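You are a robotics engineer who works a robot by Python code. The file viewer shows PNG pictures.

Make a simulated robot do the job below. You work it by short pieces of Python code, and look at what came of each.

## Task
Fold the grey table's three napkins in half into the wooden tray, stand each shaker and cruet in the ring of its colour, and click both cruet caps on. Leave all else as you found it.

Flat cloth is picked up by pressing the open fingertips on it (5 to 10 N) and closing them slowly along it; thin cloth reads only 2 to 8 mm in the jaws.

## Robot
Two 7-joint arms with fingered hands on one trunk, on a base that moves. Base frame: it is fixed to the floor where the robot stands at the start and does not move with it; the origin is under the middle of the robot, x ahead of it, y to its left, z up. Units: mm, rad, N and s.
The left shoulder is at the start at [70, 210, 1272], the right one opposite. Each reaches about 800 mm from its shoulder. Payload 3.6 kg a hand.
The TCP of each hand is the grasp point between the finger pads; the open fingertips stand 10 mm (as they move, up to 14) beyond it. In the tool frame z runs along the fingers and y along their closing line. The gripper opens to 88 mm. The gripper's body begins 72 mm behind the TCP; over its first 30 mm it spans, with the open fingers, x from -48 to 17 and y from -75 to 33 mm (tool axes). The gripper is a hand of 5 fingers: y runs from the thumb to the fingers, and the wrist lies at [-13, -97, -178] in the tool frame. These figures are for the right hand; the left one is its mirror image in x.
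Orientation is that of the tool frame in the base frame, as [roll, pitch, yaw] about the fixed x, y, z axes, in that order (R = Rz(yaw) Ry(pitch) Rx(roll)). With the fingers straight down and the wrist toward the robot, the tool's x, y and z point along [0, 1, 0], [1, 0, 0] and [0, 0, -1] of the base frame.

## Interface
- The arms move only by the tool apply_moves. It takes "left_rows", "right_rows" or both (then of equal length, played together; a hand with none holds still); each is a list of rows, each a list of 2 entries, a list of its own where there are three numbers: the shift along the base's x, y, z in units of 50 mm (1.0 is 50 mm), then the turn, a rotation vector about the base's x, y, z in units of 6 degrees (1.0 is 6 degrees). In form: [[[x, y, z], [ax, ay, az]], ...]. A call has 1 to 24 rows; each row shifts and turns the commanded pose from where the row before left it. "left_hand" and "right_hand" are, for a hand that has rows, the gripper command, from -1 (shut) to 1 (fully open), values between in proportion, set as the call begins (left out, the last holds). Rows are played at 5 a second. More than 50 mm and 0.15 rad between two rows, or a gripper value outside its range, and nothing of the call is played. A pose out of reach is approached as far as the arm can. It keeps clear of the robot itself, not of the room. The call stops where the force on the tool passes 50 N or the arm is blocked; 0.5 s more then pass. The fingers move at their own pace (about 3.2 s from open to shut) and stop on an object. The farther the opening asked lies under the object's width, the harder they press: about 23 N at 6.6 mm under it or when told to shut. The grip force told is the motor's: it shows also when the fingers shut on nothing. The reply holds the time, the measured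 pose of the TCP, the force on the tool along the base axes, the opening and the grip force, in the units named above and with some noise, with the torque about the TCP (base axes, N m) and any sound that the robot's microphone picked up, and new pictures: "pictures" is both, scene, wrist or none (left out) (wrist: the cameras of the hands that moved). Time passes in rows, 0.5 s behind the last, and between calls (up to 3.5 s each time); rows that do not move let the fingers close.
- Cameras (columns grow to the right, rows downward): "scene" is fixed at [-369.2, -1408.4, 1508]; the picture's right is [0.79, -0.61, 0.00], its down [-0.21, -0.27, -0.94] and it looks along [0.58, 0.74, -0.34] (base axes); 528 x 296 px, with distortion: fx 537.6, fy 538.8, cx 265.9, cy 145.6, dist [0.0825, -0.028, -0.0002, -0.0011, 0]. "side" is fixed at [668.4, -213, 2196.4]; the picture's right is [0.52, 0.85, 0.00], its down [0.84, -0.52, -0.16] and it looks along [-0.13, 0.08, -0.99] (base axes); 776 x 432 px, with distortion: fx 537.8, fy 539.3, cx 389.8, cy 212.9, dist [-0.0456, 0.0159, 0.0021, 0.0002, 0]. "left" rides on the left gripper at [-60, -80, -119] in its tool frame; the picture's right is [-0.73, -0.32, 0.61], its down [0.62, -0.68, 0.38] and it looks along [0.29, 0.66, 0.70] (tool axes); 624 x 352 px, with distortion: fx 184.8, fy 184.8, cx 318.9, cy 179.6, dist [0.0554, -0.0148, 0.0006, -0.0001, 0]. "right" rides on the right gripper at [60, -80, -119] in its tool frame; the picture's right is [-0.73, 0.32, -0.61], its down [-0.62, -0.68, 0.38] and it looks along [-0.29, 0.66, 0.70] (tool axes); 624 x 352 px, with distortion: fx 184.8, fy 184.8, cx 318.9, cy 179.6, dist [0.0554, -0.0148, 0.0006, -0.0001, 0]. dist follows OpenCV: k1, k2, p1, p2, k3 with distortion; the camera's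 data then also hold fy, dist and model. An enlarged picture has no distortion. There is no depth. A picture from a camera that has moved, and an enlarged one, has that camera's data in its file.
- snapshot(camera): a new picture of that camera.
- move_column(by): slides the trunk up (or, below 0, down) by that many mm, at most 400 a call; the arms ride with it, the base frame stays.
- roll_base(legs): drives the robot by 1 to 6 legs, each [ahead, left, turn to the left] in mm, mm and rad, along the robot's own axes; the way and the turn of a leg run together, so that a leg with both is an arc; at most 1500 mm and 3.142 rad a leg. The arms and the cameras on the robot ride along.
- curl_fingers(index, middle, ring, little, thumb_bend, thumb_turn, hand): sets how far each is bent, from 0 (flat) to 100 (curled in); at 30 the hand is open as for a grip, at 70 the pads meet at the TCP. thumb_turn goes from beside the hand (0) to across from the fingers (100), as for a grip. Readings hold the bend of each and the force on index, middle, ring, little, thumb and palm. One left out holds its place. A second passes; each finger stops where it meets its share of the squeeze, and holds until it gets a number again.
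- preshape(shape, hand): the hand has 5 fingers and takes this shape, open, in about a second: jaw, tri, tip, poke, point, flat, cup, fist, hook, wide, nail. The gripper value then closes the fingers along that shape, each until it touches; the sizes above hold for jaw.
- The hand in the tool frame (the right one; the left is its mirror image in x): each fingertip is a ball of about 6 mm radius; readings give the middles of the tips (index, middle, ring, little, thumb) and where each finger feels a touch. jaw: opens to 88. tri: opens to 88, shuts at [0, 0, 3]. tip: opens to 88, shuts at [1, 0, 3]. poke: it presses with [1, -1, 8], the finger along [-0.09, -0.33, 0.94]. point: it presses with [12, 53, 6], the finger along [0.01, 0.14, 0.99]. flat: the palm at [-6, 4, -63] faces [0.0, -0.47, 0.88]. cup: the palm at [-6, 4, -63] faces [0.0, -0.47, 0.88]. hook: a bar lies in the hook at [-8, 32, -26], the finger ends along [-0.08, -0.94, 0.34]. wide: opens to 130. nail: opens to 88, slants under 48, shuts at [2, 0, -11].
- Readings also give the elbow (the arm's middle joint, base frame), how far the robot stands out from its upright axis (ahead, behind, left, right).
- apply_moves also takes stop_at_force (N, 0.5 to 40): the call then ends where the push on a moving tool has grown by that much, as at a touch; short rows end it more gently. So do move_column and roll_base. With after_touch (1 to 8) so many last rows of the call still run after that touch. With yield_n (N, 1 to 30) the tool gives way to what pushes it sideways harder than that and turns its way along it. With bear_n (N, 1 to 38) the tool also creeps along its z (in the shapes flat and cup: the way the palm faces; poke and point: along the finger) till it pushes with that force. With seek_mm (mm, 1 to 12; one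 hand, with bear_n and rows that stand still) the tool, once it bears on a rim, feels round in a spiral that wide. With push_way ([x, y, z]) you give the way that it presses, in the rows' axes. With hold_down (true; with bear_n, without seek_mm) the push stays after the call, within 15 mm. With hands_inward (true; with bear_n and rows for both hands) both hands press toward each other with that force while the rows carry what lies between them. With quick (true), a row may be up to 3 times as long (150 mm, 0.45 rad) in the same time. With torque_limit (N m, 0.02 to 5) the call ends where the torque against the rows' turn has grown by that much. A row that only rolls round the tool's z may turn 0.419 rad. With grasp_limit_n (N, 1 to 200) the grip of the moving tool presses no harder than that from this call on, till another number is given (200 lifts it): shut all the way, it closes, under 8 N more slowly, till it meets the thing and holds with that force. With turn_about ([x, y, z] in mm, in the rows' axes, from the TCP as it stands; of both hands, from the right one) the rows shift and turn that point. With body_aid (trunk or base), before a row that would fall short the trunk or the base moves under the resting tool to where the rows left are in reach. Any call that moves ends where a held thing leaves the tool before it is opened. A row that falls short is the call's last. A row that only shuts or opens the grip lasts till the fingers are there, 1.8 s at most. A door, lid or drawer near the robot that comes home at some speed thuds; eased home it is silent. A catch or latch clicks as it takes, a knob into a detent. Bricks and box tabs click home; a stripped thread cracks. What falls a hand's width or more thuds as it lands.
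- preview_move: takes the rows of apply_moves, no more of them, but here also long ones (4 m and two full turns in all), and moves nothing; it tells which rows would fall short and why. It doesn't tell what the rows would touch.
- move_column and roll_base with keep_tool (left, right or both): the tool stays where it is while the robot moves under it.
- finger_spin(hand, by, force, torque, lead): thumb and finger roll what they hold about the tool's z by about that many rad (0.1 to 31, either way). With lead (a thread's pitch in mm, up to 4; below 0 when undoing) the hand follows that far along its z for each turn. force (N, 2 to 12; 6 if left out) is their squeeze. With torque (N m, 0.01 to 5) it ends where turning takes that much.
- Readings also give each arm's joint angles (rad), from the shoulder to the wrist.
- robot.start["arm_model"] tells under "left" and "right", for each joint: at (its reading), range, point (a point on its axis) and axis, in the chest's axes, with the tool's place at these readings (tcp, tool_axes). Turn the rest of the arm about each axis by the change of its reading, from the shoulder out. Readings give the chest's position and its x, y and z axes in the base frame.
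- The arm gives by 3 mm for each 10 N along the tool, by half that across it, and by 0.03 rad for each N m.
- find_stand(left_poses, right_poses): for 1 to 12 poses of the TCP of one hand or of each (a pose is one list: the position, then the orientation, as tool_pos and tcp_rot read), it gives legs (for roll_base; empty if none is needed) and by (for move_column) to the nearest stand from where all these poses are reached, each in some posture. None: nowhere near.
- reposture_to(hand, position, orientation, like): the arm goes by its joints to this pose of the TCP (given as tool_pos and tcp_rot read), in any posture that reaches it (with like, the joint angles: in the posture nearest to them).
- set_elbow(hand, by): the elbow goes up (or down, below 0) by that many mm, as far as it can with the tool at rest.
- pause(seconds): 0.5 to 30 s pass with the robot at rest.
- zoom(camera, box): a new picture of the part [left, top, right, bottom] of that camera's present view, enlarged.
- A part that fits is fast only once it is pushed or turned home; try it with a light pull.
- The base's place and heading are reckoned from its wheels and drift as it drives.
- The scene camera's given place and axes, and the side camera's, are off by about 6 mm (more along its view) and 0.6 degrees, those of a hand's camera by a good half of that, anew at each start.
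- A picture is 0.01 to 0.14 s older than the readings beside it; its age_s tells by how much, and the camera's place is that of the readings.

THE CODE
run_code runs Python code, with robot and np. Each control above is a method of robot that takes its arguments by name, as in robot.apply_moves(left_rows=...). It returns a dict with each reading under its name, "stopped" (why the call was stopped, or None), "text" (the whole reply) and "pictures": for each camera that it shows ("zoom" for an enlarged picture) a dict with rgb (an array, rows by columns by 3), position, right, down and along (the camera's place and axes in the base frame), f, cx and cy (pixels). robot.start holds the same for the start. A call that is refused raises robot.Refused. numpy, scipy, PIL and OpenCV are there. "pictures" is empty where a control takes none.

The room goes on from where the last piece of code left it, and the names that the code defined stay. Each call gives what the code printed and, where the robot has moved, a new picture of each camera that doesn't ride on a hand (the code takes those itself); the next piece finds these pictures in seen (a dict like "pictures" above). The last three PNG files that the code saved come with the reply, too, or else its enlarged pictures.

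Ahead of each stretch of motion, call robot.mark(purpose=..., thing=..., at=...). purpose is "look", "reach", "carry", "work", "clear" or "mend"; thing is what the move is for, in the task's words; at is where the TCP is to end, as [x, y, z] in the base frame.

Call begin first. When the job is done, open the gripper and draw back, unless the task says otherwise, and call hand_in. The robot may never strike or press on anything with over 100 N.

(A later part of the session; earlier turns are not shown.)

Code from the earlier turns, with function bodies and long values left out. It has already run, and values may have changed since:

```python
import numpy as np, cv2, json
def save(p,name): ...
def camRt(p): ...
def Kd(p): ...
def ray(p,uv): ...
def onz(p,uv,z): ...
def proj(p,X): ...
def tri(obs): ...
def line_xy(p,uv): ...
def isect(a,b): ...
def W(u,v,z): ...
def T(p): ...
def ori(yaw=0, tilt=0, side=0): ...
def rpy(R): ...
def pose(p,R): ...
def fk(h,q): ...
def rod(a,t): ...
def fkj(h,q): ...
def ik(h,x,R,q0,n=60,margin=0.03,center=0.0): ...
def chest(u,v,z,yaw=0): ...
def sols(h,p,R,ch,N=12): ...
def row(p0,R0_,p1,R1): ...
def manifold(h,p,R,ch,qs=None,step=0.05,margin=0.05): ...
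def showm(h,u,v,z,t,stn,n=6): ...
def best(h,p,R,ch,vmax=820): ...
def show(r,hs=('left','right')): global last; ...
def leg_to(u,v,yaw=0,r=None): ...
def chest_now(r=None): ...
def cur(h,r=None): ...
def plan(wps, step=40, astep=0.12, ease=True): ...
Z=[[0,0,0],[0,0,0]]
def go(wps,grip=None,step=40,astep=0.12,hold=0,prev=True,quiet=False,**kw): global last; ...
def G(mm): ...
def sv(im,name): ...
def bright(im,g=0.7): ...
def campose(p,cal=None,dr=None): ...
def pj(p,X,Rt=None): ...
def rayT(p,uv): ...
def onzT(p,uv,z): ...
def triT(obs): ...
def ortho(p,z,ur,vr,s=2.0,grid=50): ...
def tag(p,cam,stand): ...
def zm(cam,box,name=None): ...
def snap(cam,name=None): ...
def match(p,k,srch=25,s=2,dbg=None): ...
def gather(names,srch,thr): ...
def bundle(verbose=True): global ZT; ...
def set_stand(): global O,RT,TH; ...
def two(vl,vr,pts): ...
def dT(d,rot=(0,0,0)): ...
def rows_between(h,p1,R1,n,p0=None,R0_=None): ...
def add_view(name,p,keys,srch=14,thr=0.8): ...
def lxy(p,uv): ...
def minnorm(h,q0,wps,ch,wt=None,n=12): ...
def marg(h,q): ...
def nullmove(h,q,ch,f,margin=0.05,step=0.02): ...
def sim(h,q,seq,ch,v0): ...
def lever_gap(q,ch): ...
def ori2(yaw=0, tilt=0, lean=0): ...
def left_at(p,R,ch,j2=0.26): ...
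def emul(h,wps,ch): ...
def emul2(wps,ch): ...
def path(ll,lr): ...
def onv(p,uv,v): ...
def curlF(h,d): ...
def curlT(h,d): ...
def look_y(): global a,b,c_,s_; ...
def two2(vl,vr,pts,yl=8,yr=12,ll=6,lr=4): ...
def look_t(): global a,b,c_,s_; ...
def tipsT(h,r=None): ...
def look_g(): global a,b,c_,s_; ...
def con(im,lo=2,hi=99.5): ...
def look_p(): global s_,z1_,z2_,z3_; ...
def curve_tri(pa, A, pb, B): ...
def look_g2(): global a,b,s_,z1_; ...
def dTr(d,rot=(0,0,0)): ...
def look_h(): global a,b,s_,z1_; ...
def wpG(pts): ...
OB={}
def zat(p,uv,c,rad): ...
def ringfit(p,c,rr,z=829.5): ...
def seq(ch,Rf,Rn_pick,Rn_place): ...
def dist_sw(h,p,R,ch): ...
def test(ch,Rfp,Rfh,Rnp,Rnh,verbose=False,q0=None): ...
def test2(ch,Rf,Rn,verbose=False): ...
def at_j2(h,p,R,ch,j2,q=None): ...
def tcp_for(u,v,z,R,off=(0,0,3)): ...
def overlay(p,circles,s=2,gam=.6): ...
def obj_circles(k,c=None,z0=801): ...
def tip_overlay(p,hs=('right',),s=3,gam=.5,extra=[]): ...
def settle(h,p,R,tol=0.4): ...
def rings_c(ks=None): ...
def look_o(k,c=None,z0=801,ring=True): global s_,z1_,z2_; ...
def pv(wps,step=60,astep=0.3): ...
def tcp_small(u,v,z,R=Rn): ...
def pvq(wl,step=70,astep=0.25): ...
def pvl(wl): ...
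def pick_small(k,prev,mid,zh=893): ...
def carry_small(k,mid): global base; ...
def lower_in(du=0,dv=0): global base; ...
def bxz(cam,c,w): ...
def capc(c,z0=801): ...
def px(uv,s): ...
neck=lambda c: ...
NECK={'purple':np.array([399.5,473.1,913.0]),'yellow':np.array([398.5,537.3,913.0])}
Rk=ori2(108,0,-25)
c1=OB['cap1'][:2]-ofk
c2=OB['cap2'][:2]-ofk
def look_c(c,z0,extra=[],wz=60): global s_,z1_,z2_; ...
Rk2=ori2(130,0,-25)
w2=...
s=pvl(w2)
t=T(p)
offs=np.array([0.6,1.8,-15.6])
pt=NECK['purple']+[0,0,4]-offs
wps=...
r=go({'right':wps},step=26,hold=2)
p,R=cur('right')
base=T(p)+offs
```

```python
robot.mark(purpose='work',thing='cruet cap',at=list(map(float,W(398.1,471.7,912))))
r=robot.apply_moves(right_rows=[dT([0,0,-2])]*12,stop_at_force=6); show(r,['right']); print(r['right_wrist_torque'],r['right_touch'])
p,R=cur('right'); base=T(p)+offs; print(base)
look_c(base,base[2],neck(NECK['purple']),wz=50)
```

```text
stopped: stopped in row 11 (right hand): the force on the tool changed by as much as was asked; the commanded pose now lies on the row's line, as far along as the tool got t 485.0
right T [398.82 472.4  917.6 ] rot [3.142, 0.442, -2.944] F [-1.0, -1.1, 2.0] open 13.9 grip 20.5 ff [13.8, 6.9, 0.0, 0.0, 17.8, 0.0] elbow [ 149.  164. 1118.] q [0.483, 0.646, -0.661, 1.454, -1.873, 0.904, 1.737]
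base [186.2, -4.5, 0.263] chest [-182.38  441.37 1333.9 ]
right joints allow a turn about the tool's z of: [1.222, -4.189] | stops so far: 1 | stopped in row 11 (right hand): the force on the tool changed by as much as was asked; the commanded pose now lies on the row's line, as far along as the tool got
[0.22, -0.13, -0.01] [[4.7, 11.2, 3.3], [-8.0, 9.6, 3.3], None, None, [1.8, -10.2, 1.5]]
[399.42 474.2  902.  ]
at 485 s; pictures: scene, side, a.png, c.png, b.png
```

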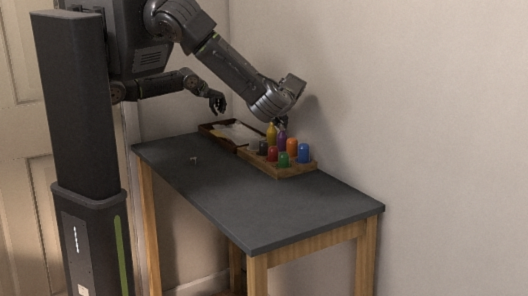

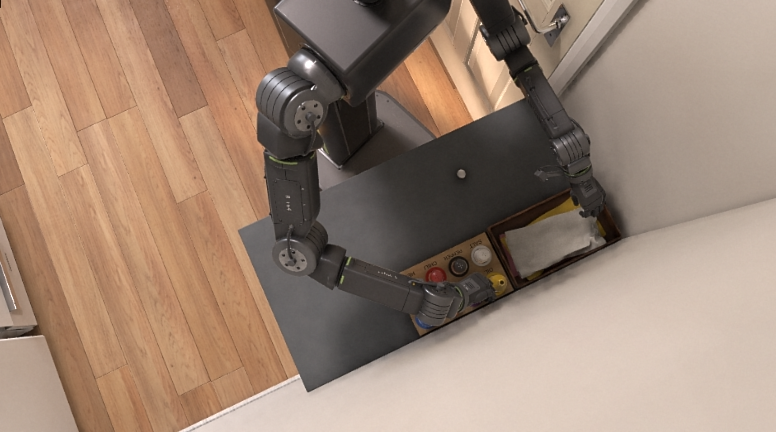

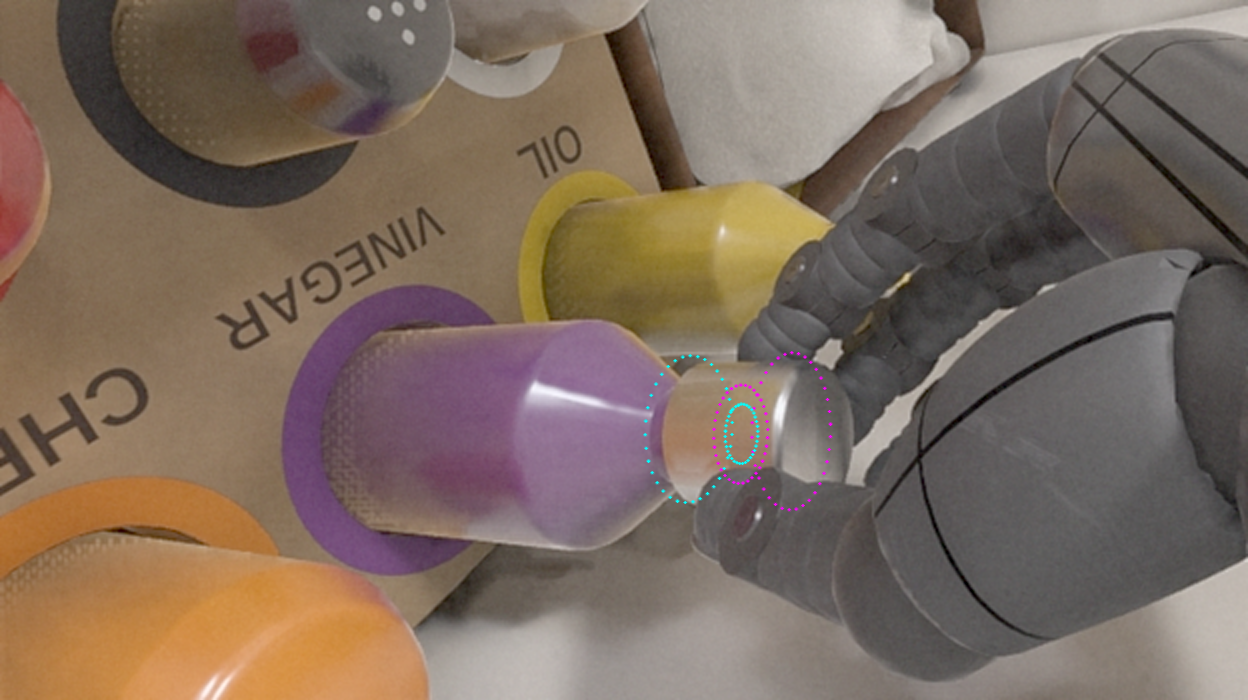

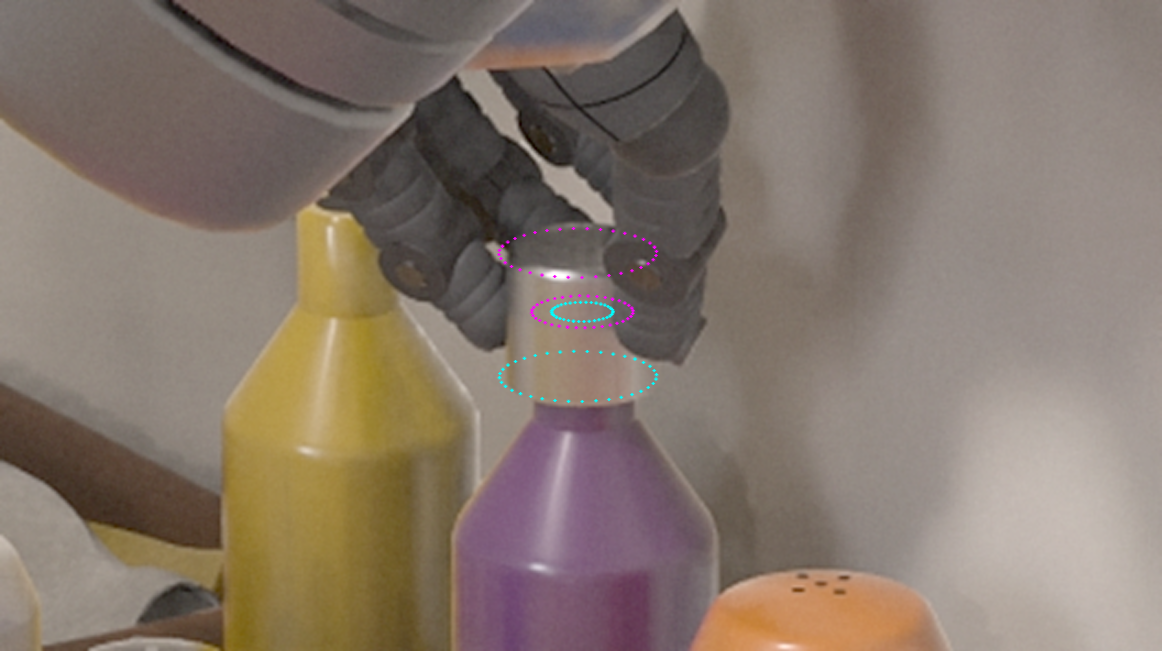

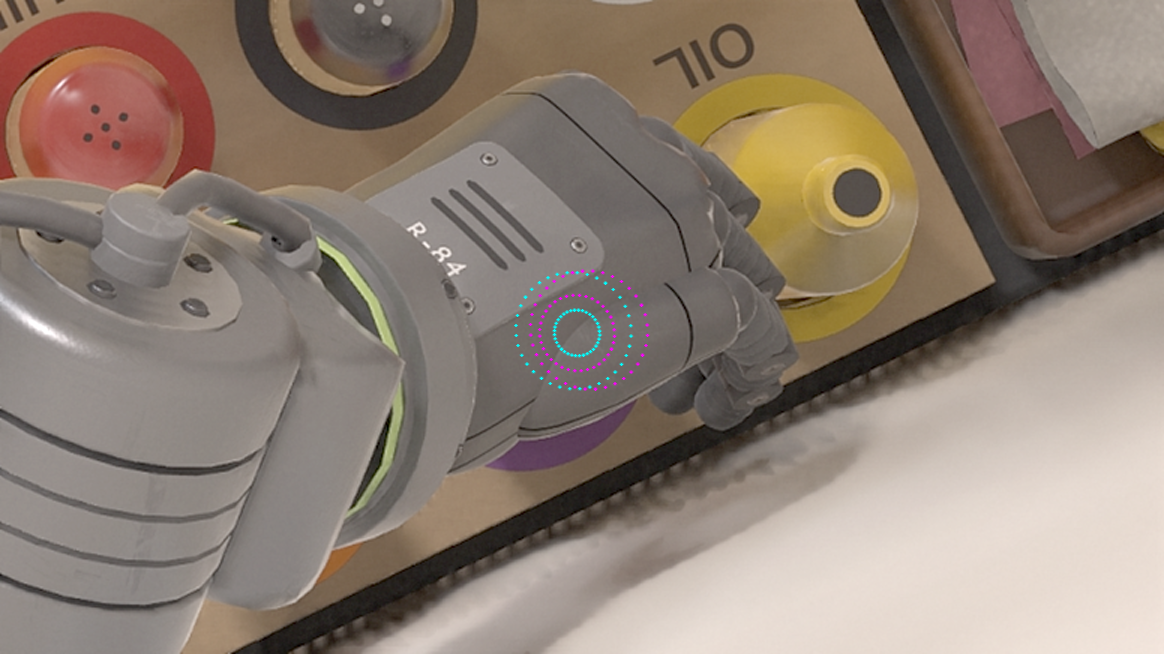

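```python
r=robot.apply_moves(right_rows=[dT([0,-0.08,-1.5])]*7+[Z],stop_at_force=28); show(r,['right']); print(r['right_wrist_torque'],r['right_touch'])
p,R=cur('right'); base=T(p)+offs; print(base); print(tipsT('right'))
look_c(base,base[2],neck(NECK['purple']),wz=50)
```

```text
stopped: None t 486.7
right T [398.01 472.5  914.2 ] rot [3.14, 0.449, -2.945] F [-1.4, -1.8, 15.9] open 14.7 grip 23.2 ff [16.2, 11.9, 0.0, 0.0, 22.7, 0.0] elbow [ 148.  166. 1117.] q [0.48, 0.639, -0.661, 1.435, -1.866, 0.892, 1.714]
base [186.2, -4.5, 0.263] chest [-185.18  441.14 1334.2 ]
right joints allow a turn about the tool's z of: [1.222, -4.189] | heard: snap | stops so far: 1
[0.23, -0.17, -0.02] [[3.3, 11.2, 2.9], [-8.0, 9.7, 2.4], None, None, [0.3, -10.7, 2.1]]
[398.61 474.3  898.6 ]
[[391.37 485.39 909.65]
 [403.26 486.71 916.18]
 [415.85 485.1  924.15]
 [421.74 491.29 938.98]
 [403.   460.35 912.78]]
at 487 s; pictures: scene, side, a.png, c.png, b.png
```

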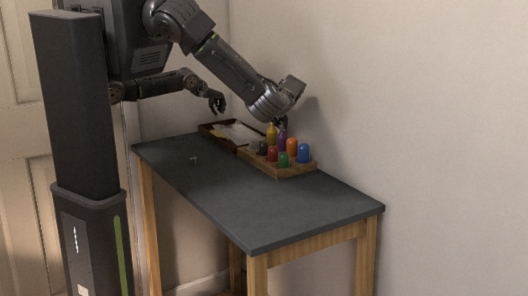

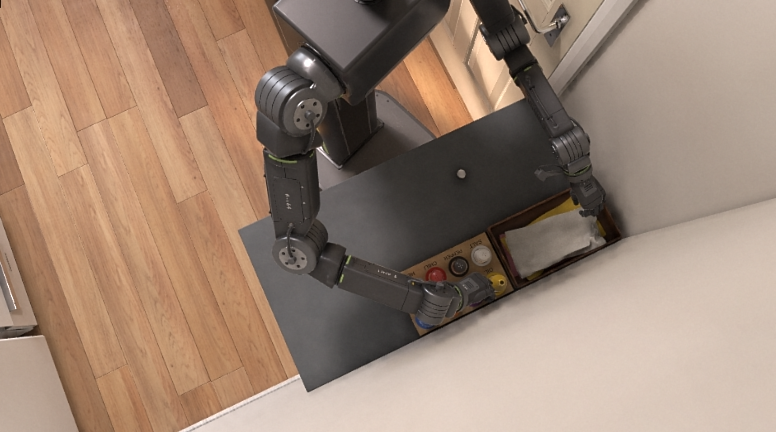

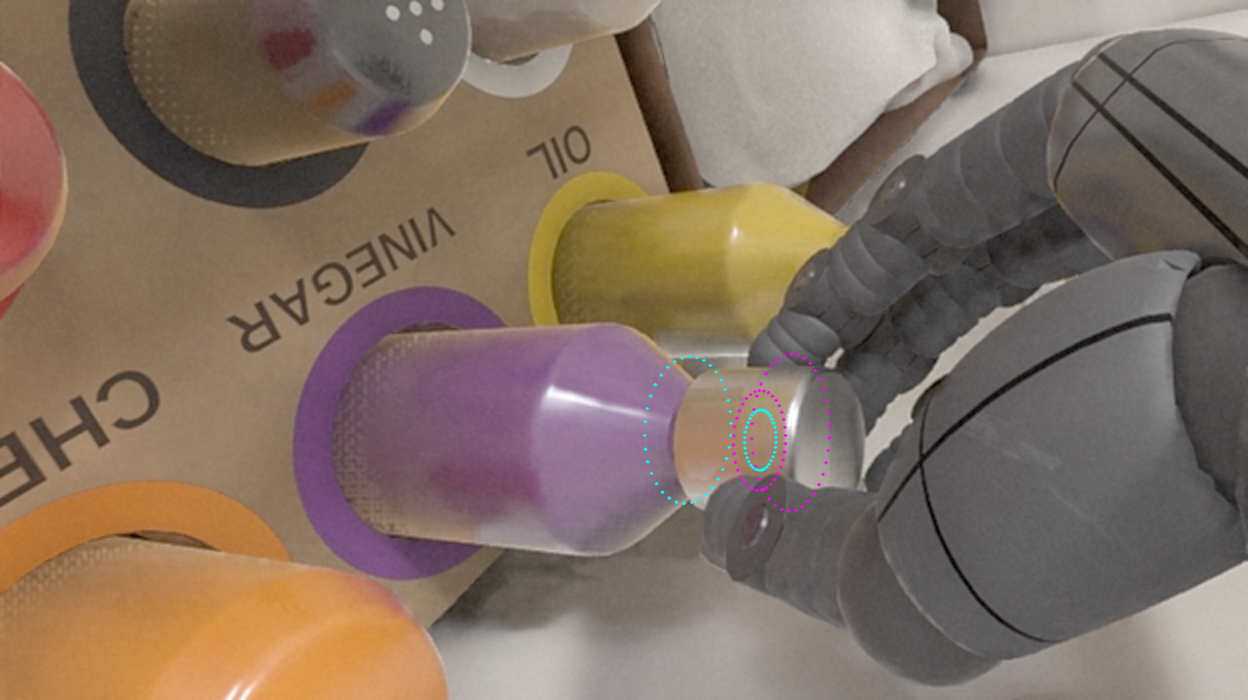

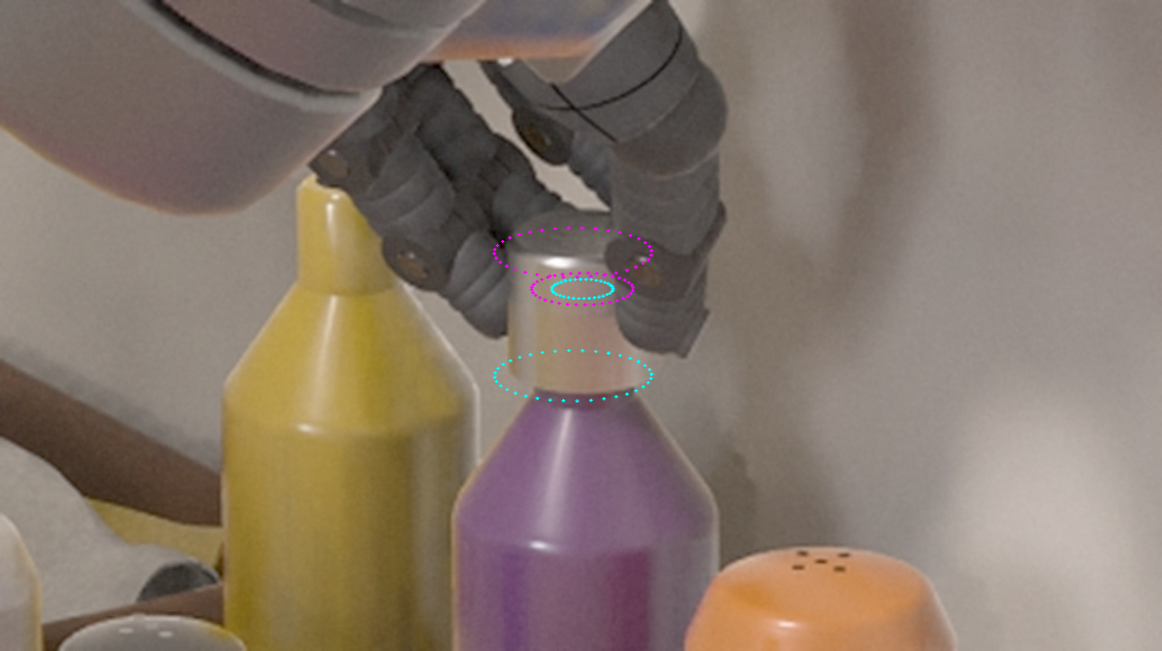

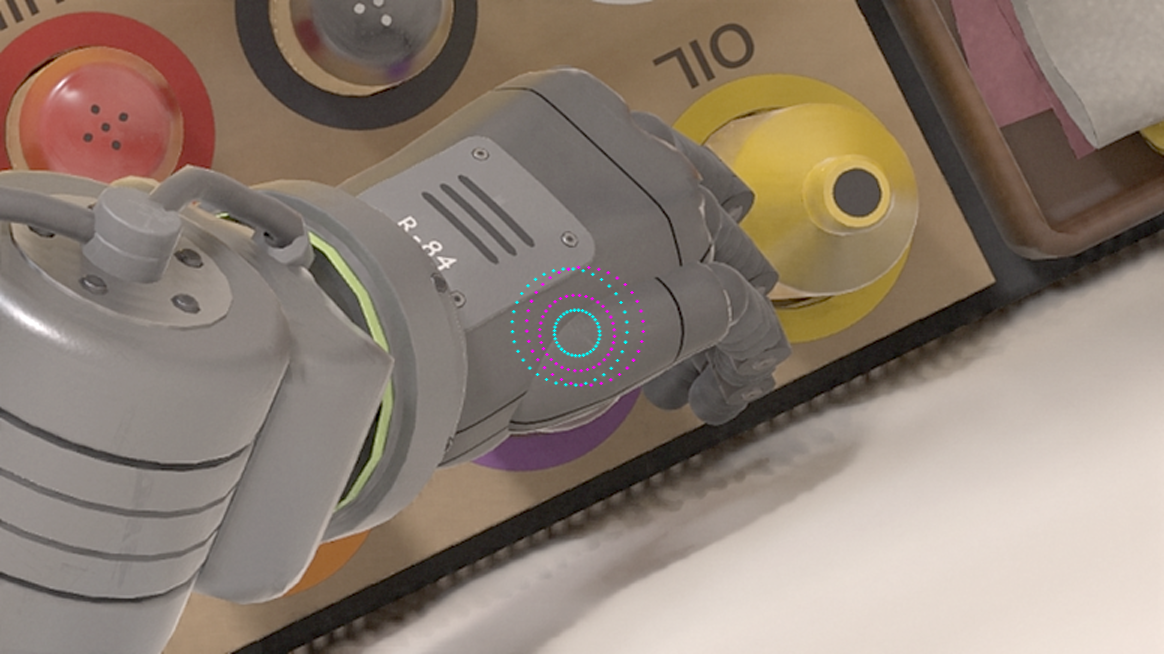

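```python
box_=bxz('scene',(399.5,473,890),70)
za=zm('scene',box_)
robot.mark(purpose='work',thing='cruet cap',at=list(map(float,W(398.6,472,920))))
r=robot.apply_moves(right_rows=[dT([0,0,3.2])]*4+[Z,Z]); show(r,['right'])
zb=zm('scene',box_)
sv(np.hstack([cv2.resize(bright(z['rgb'][:,130:400],.6),None,fx=2.2,fy=2.2,interpolation=cv2.INTER_CUBIC) for z in (za,zb)]),'a.png')
```

```text
stopped: None t 488.6
right T [398.77 471.08 918.6 ] rot [-3.14, 0.442, -2.944] F [-0.8, -1.8, -2.8] open 14.3 grip 22.0 ff [17.1, 10.2, 0.0, 0.0, 19.9, 0.1] elbow [ 150.  163. 1119.] q [0.483, 0.651, -0.661, 1.461, -1.874, 0.906, 1.742]
base [186.2, -4.5, 0.263] chest [-181.87  441.33 1334.  ]
right joints allow a turn about the tool's z of: [1.222, -4.189] | stops so far: 1
at 489 s; pictures: scene, side, a.png
```

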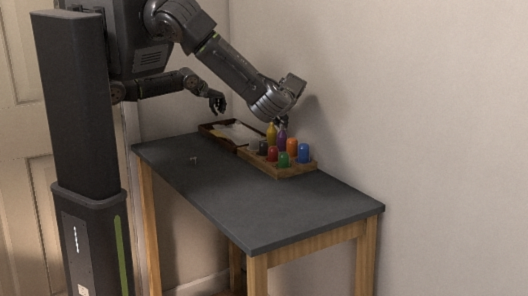

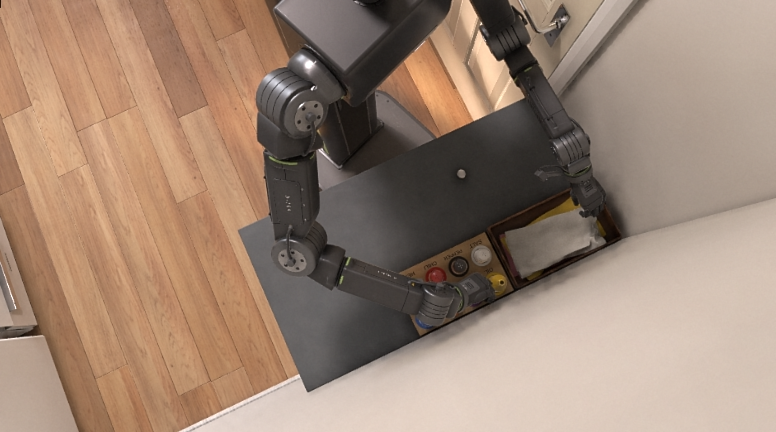

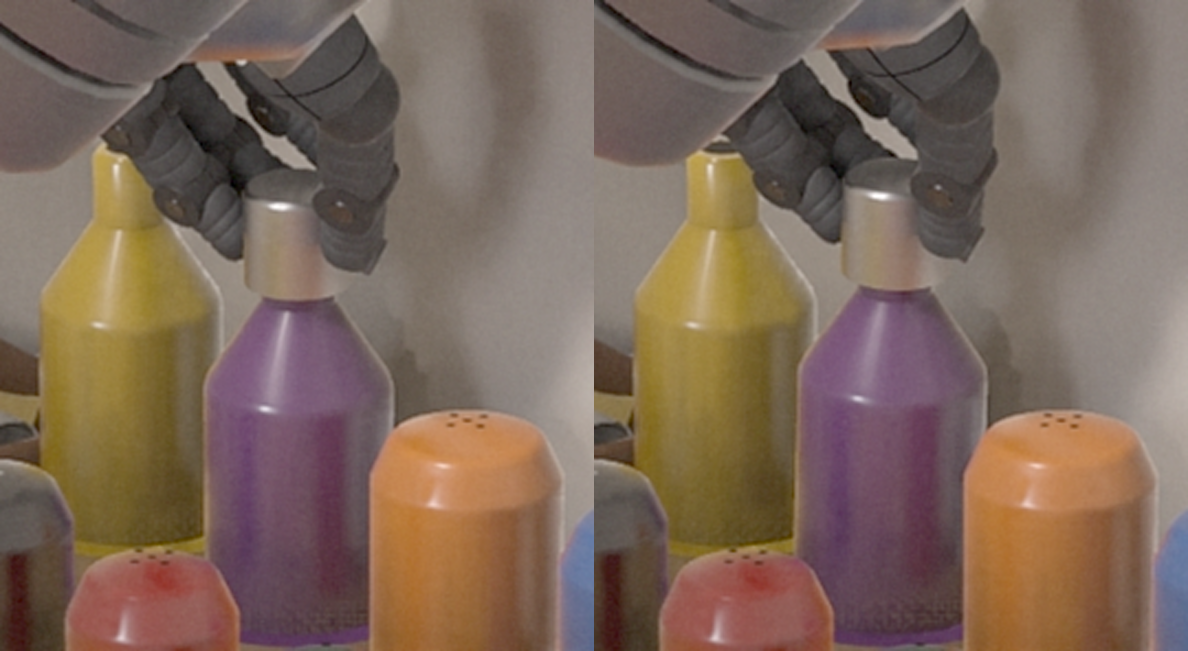

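```python
p,R=cur('right'); t=T(p)
robot.mark(purpose='clear',thing='cruet cap',at=list(map(float,W(t[0],t[1],940))))
r=robot.apply_moves(right_rows=[dT([0,0.3,-1.9])]*2); show(r,['right'])
r=robot.apply_moves(right_rows=[Z]*2,right_hand=G(34)); show(r,['right'])
p,R=cur('right'); t=T(p)
c2=OB['cap2'][:2]-np.array([0.6,1.9])
wps=[(W(t[0],t[1],936),Rk),(W(380,476,944),Rk),(W(290,515,930),ori2(116,0,-25)),(W(135,575,880),Rk2),(W(c2[0],c2[1],855),Rk2),(W(c2[0],c2[1],838),Rk2)]
s=pvl(wps+[(W(*c2,815),Rk2),(W(*c2,870),Rk2),(W(300,550,935),ori2(116,0,-25)),(W(398,535,945),Rk),(W(398,535,905),Rk)]); print(s)
if s=='ok':
    robot.mark(purpose='reach',thing='cruet cap',at=list(map(float,W(*c2,816.3))))
    r=go({'right':wps},step=28,hold=1)
    print(tipsT('right'))
    look_c(OB['cap2'],801)
```

```text
stopped: None t 489.7
right T [398.08 472.71 916.1 ] rot [-3.14, 0.442, -2.944] F [-0.9, -1.6, 0.2] open 14.5 grip 22.4 ff [17.2, 10.9, 0.1, 0.0, 20.5, 0.1] elbow [ 149.  165. 1118.] q [0.482, 0.644, -0.663, 1.452, -1.876, 0.901, 1.737]
base [186.2, -4.5, 0.263] chest [-182.49  441.45 1334.  ]
right joints allow a turn about the tool's z of: [1.222, -4.189] | stops so far: 1
stopped: None t 491.0
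right T [398.33 472.34 915.3 ] rot [3.142, 0.442, -2.944] F [-0.9, -1.8, -1.7] open 31.9 grip 0.0 ff [0.1, 0.0, 0.0, 0.0, 0.1, 0.1] elbow [ 148.  164. 1118.] q [0.482, 0.644, -0.663, 1.45, -1.873, 0.901, 1.733]
base [186.2, -4.5, 0.263] chest [-182.18  441.39 1334.  ]
right joints allow a turn about the tool's z of: [1.222, -4.189] | stops so far: 1
ok
stopped: None t 495.0
right T [106.94 584.34 838.7 ] rot [-3.136, 0.435, -2.558] F [-0.4, -1.8, -0.4] open 31.9 grip 0.0 ff [0.1, 0.0, 0.1, 0.0, 0.1, 0.1] elbow [  52.  188. 1053.] q [0.147, 0.452, -0.998, 1.81, -2.421, 0.817, 1.948]
base [186.2, -4.5, 0.263] chest [-183.14  441.78 1334.  ]
right joints allow a turn about the tool's z of: [1.222, -2.793] | stops so far: 1
[[ 89.95 598.91 833.68]
 [ 99.81 608.76 838.92]
 [107.65 615.77 848.32]
 [112.54 622.18 863.21]
 [123.27 566.04 836.21]]
at 495 s; pictures: scene, side, a.png, c.png, b.png
```

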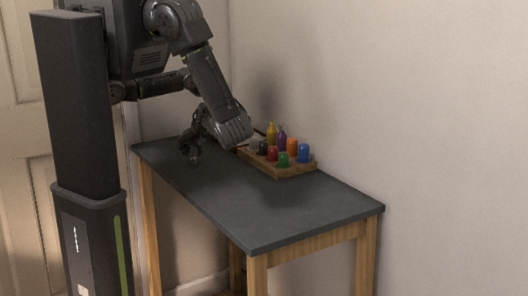

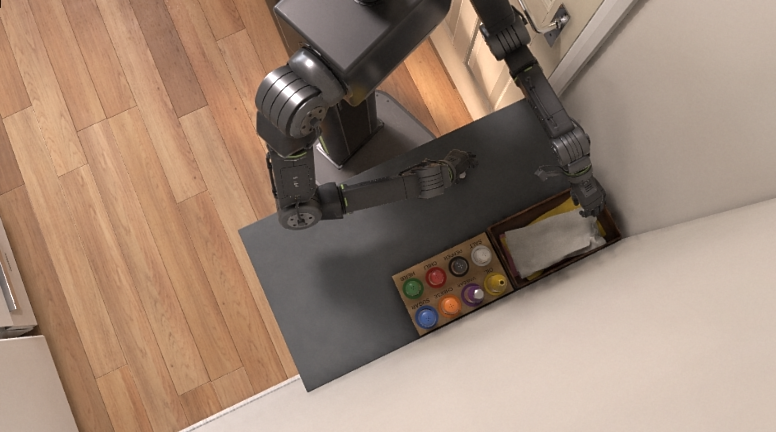

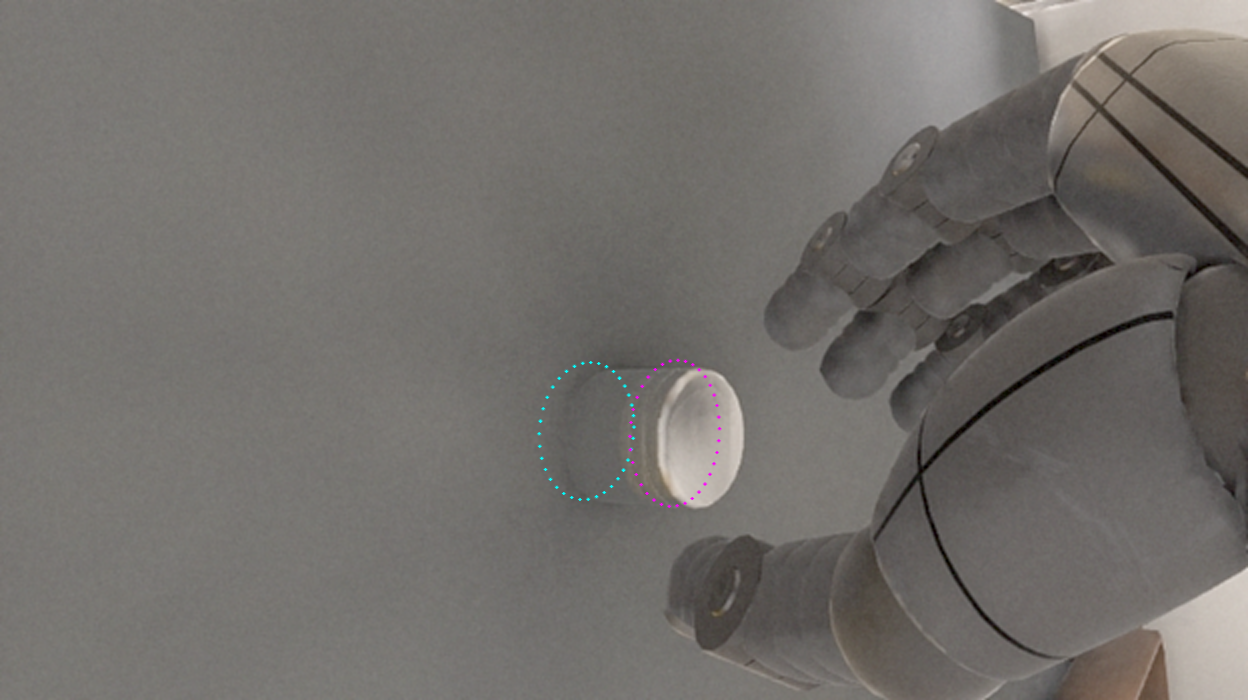

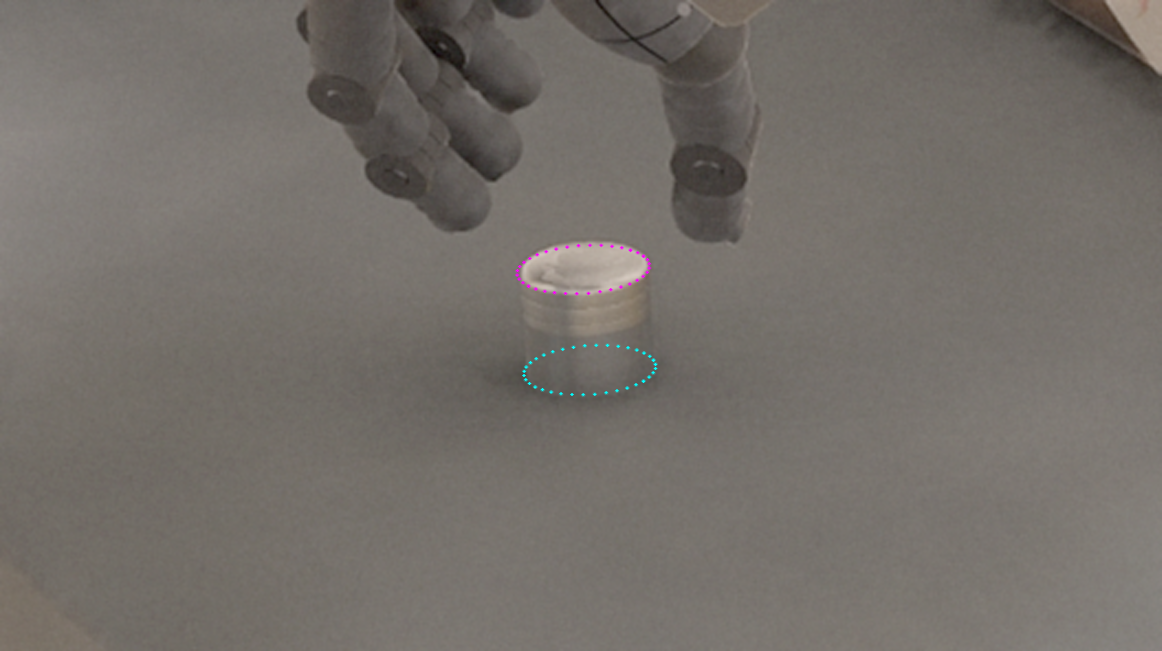

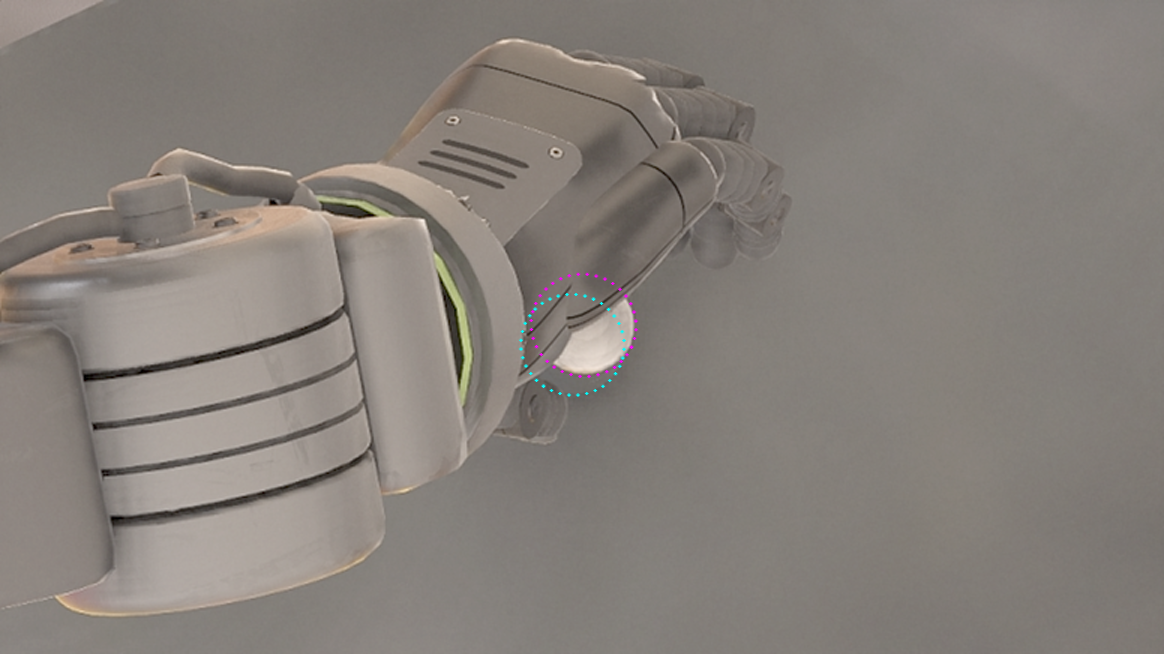

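```python
r=go({'right':[(W(c2[0]+0.5,c2[1]-0.2,816.3),Rk2)]},step=5,stop_at_force=4)
print(tipsT('right'))
if not r['stopped'] and max(r['right_finger forces'])<1:
    r=robot.apply_moves(right_rows=[Z]*3,right_hand=G(8)); show(r,['right']); print(tipsT('right')); print(r['right_wrist_torque'], r['right_touch'])
look_c(OB['cap2'],801)
```

```text
stopped: None t 496.9
right T [108.22 582.88 815.7 ] rot [3.136, 0.438, -2.563] F [-0.5, -1.7, -0.4] open 31.9 grip 0.0 ff [0.0, 0.1, 0.0, 0.1, 0.0, 0.0] elbow [  50.  191. 1052.] q [0.143, 0.442, -1.009, 1.721, -2.372, 0.742, 1.874]
base [186.2, -4.5, 0.263] chest [-183.23  441.77 1334.  ]
right joints allow a turn about the tool's z of: [1.222, -2.793] | stops so far: 1
[[ 91.21 597.5  810.9 ]
 [101.1  607.29 816.18]
 [108.98 614.22 825.62]
 [113.93 620.47 840.55]
 [124.53 564.6  812.96]]
stopped: None t 498.2
right T [108.51 583.01 815.6 ] rot [3.136, 0.438, -2.563] F [-0.6, -1.5, -0.2] open 14.3 grip 15.4 ff [9.9, 6.5, 0.0, 0.0, 16.0, 0.0] elbow [  50.  191. 1052.] q [0.143, 0.442, -1.009, 1.721, -2.37, 0.742, 1.873]
base [186.2, -4.5, 0.263] chest [-183.14  441.78 1334.  ]
right joints allow a turn about the tool's z of: [1.222, -2.793] | stops so far: 1
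[[ 96.28 592.89 810.61]
 [108.16 601.23 816.27]
 [119.52 603.64 824.04]
 [122.66 609.28 840.89]
 [116.45 573.5  813.43]]
[0.17, -0.1, -0.04] [[2.6, 13.1, 3.2], [-8.4, 11.6, 2.9], None, None, [1.0, -8.2, 2.0]]
at 498 s; pictures: scene, side, a.png, c.png, b.png
```

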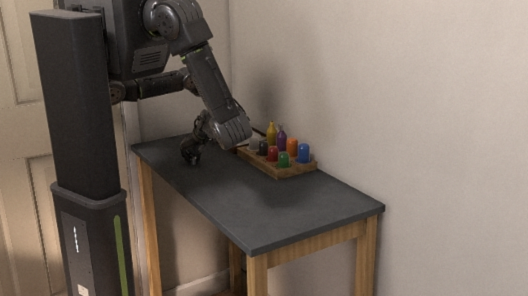

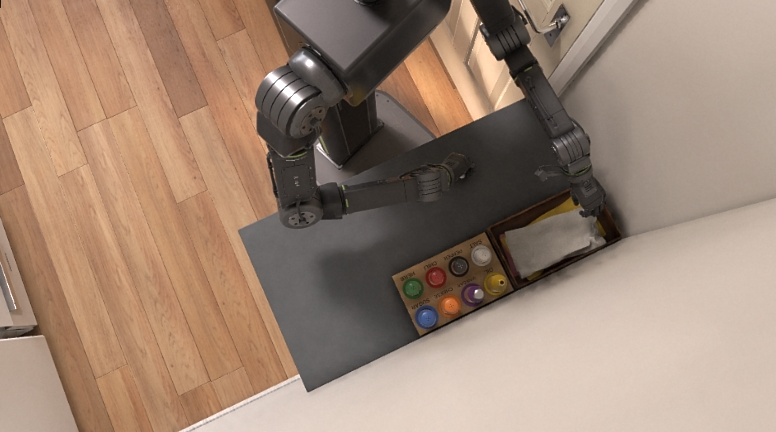

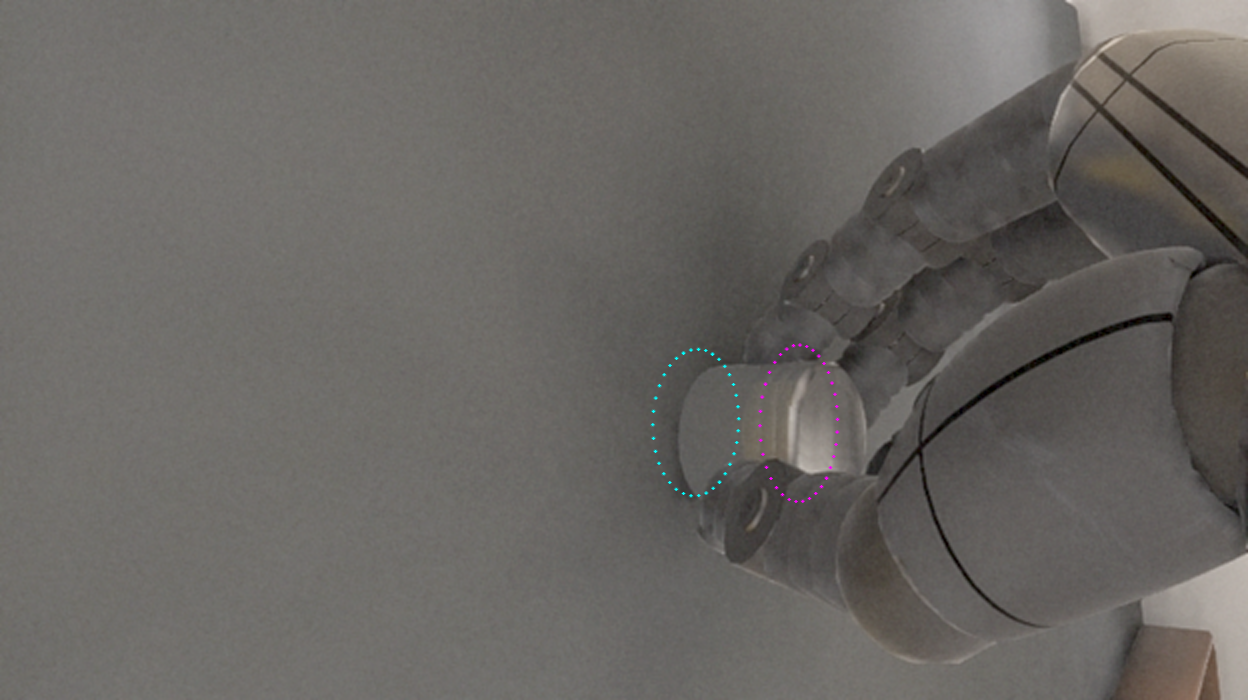

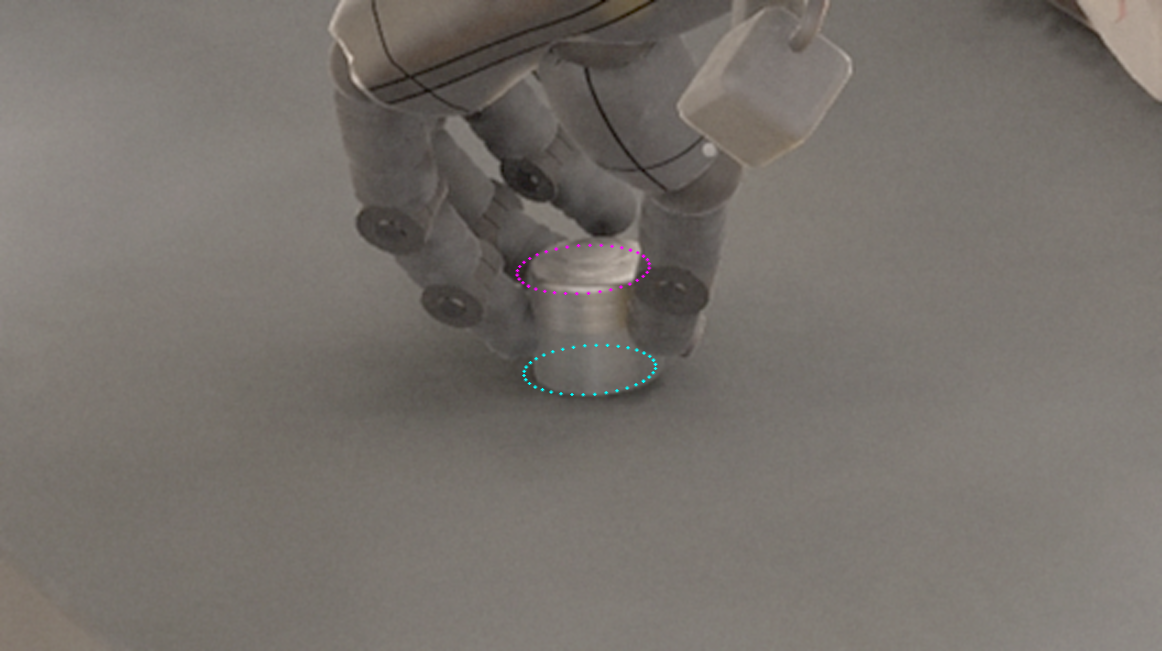

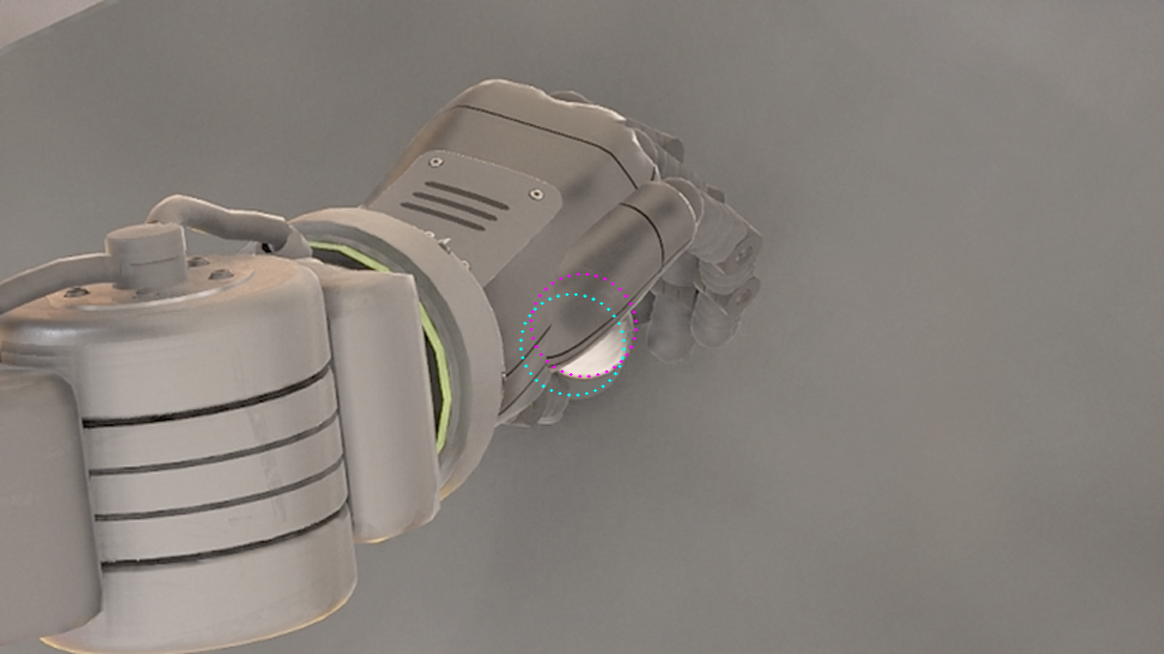

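```python
p,R=cur('right'); t=T(p)
offs=np.array([1.4,1.6,-14.6])
pt=NECK['yellow']+[0,0,4]-offs
robot.mark(purpose='carry',thing='cruet cap',at=list(map(float,W(*pt))))
wps=[(W(t[0]+2,t[1],845),Rk2),(W(160,578,885),ori2(127,0,-25)),(W(290,552,935),ori2(116,0,-25)),(W(380,538,948),Rk),(W(pt[0],pt[1],942),Rk),(W(*pt),Rk)]
r=go({'right':wps},step=26,hold=2)
p,R=cur('right'); base=T(p)+offs; print(base,NECK['yellow'],r['right_touch']); print(tipsT('right'))
look_c(base,base[2],neck(NECK['yellow']),wz=50)
```

```text
stopped: None t 502.1
right T [396.67 535.07 931.4 ] rot [-3.136, 0.435, -2.938] F [-1.2, -1.9, -1.1] open 14.7 grip 16.5 ff [8.0, 5.9, 0.1, 0.0, 14.2, 0.1] elbow [ 162.  211. 1113.] q [0.571, 0.504, -0.7, 1.412, -2.011, 0.951, 1.855]
base [186.2, -4.5, 0.263] chest [-182.03  441.81 1334.3 ]
right joints allow a turn about the tool's z of: [0.873, -4.363] | stops so far: 1
[398.07 536.67 916.8 ] [398.5 537.3 913. ] [[3.6, 11.7, 3.0], [-8.6, 11.9, 3.1], None, None, [0.8, -8.8, 2.1]]
[[388.16 547.09 926.67]
 [401.52 552.34 931.66]
 [414.55 550.24 939.68]
 [419.54 554.49 956.5 ]
 [400.26 522.24 929.65]]
at 502 s; pictures: scene, side, a.png, c.png, b.png
```

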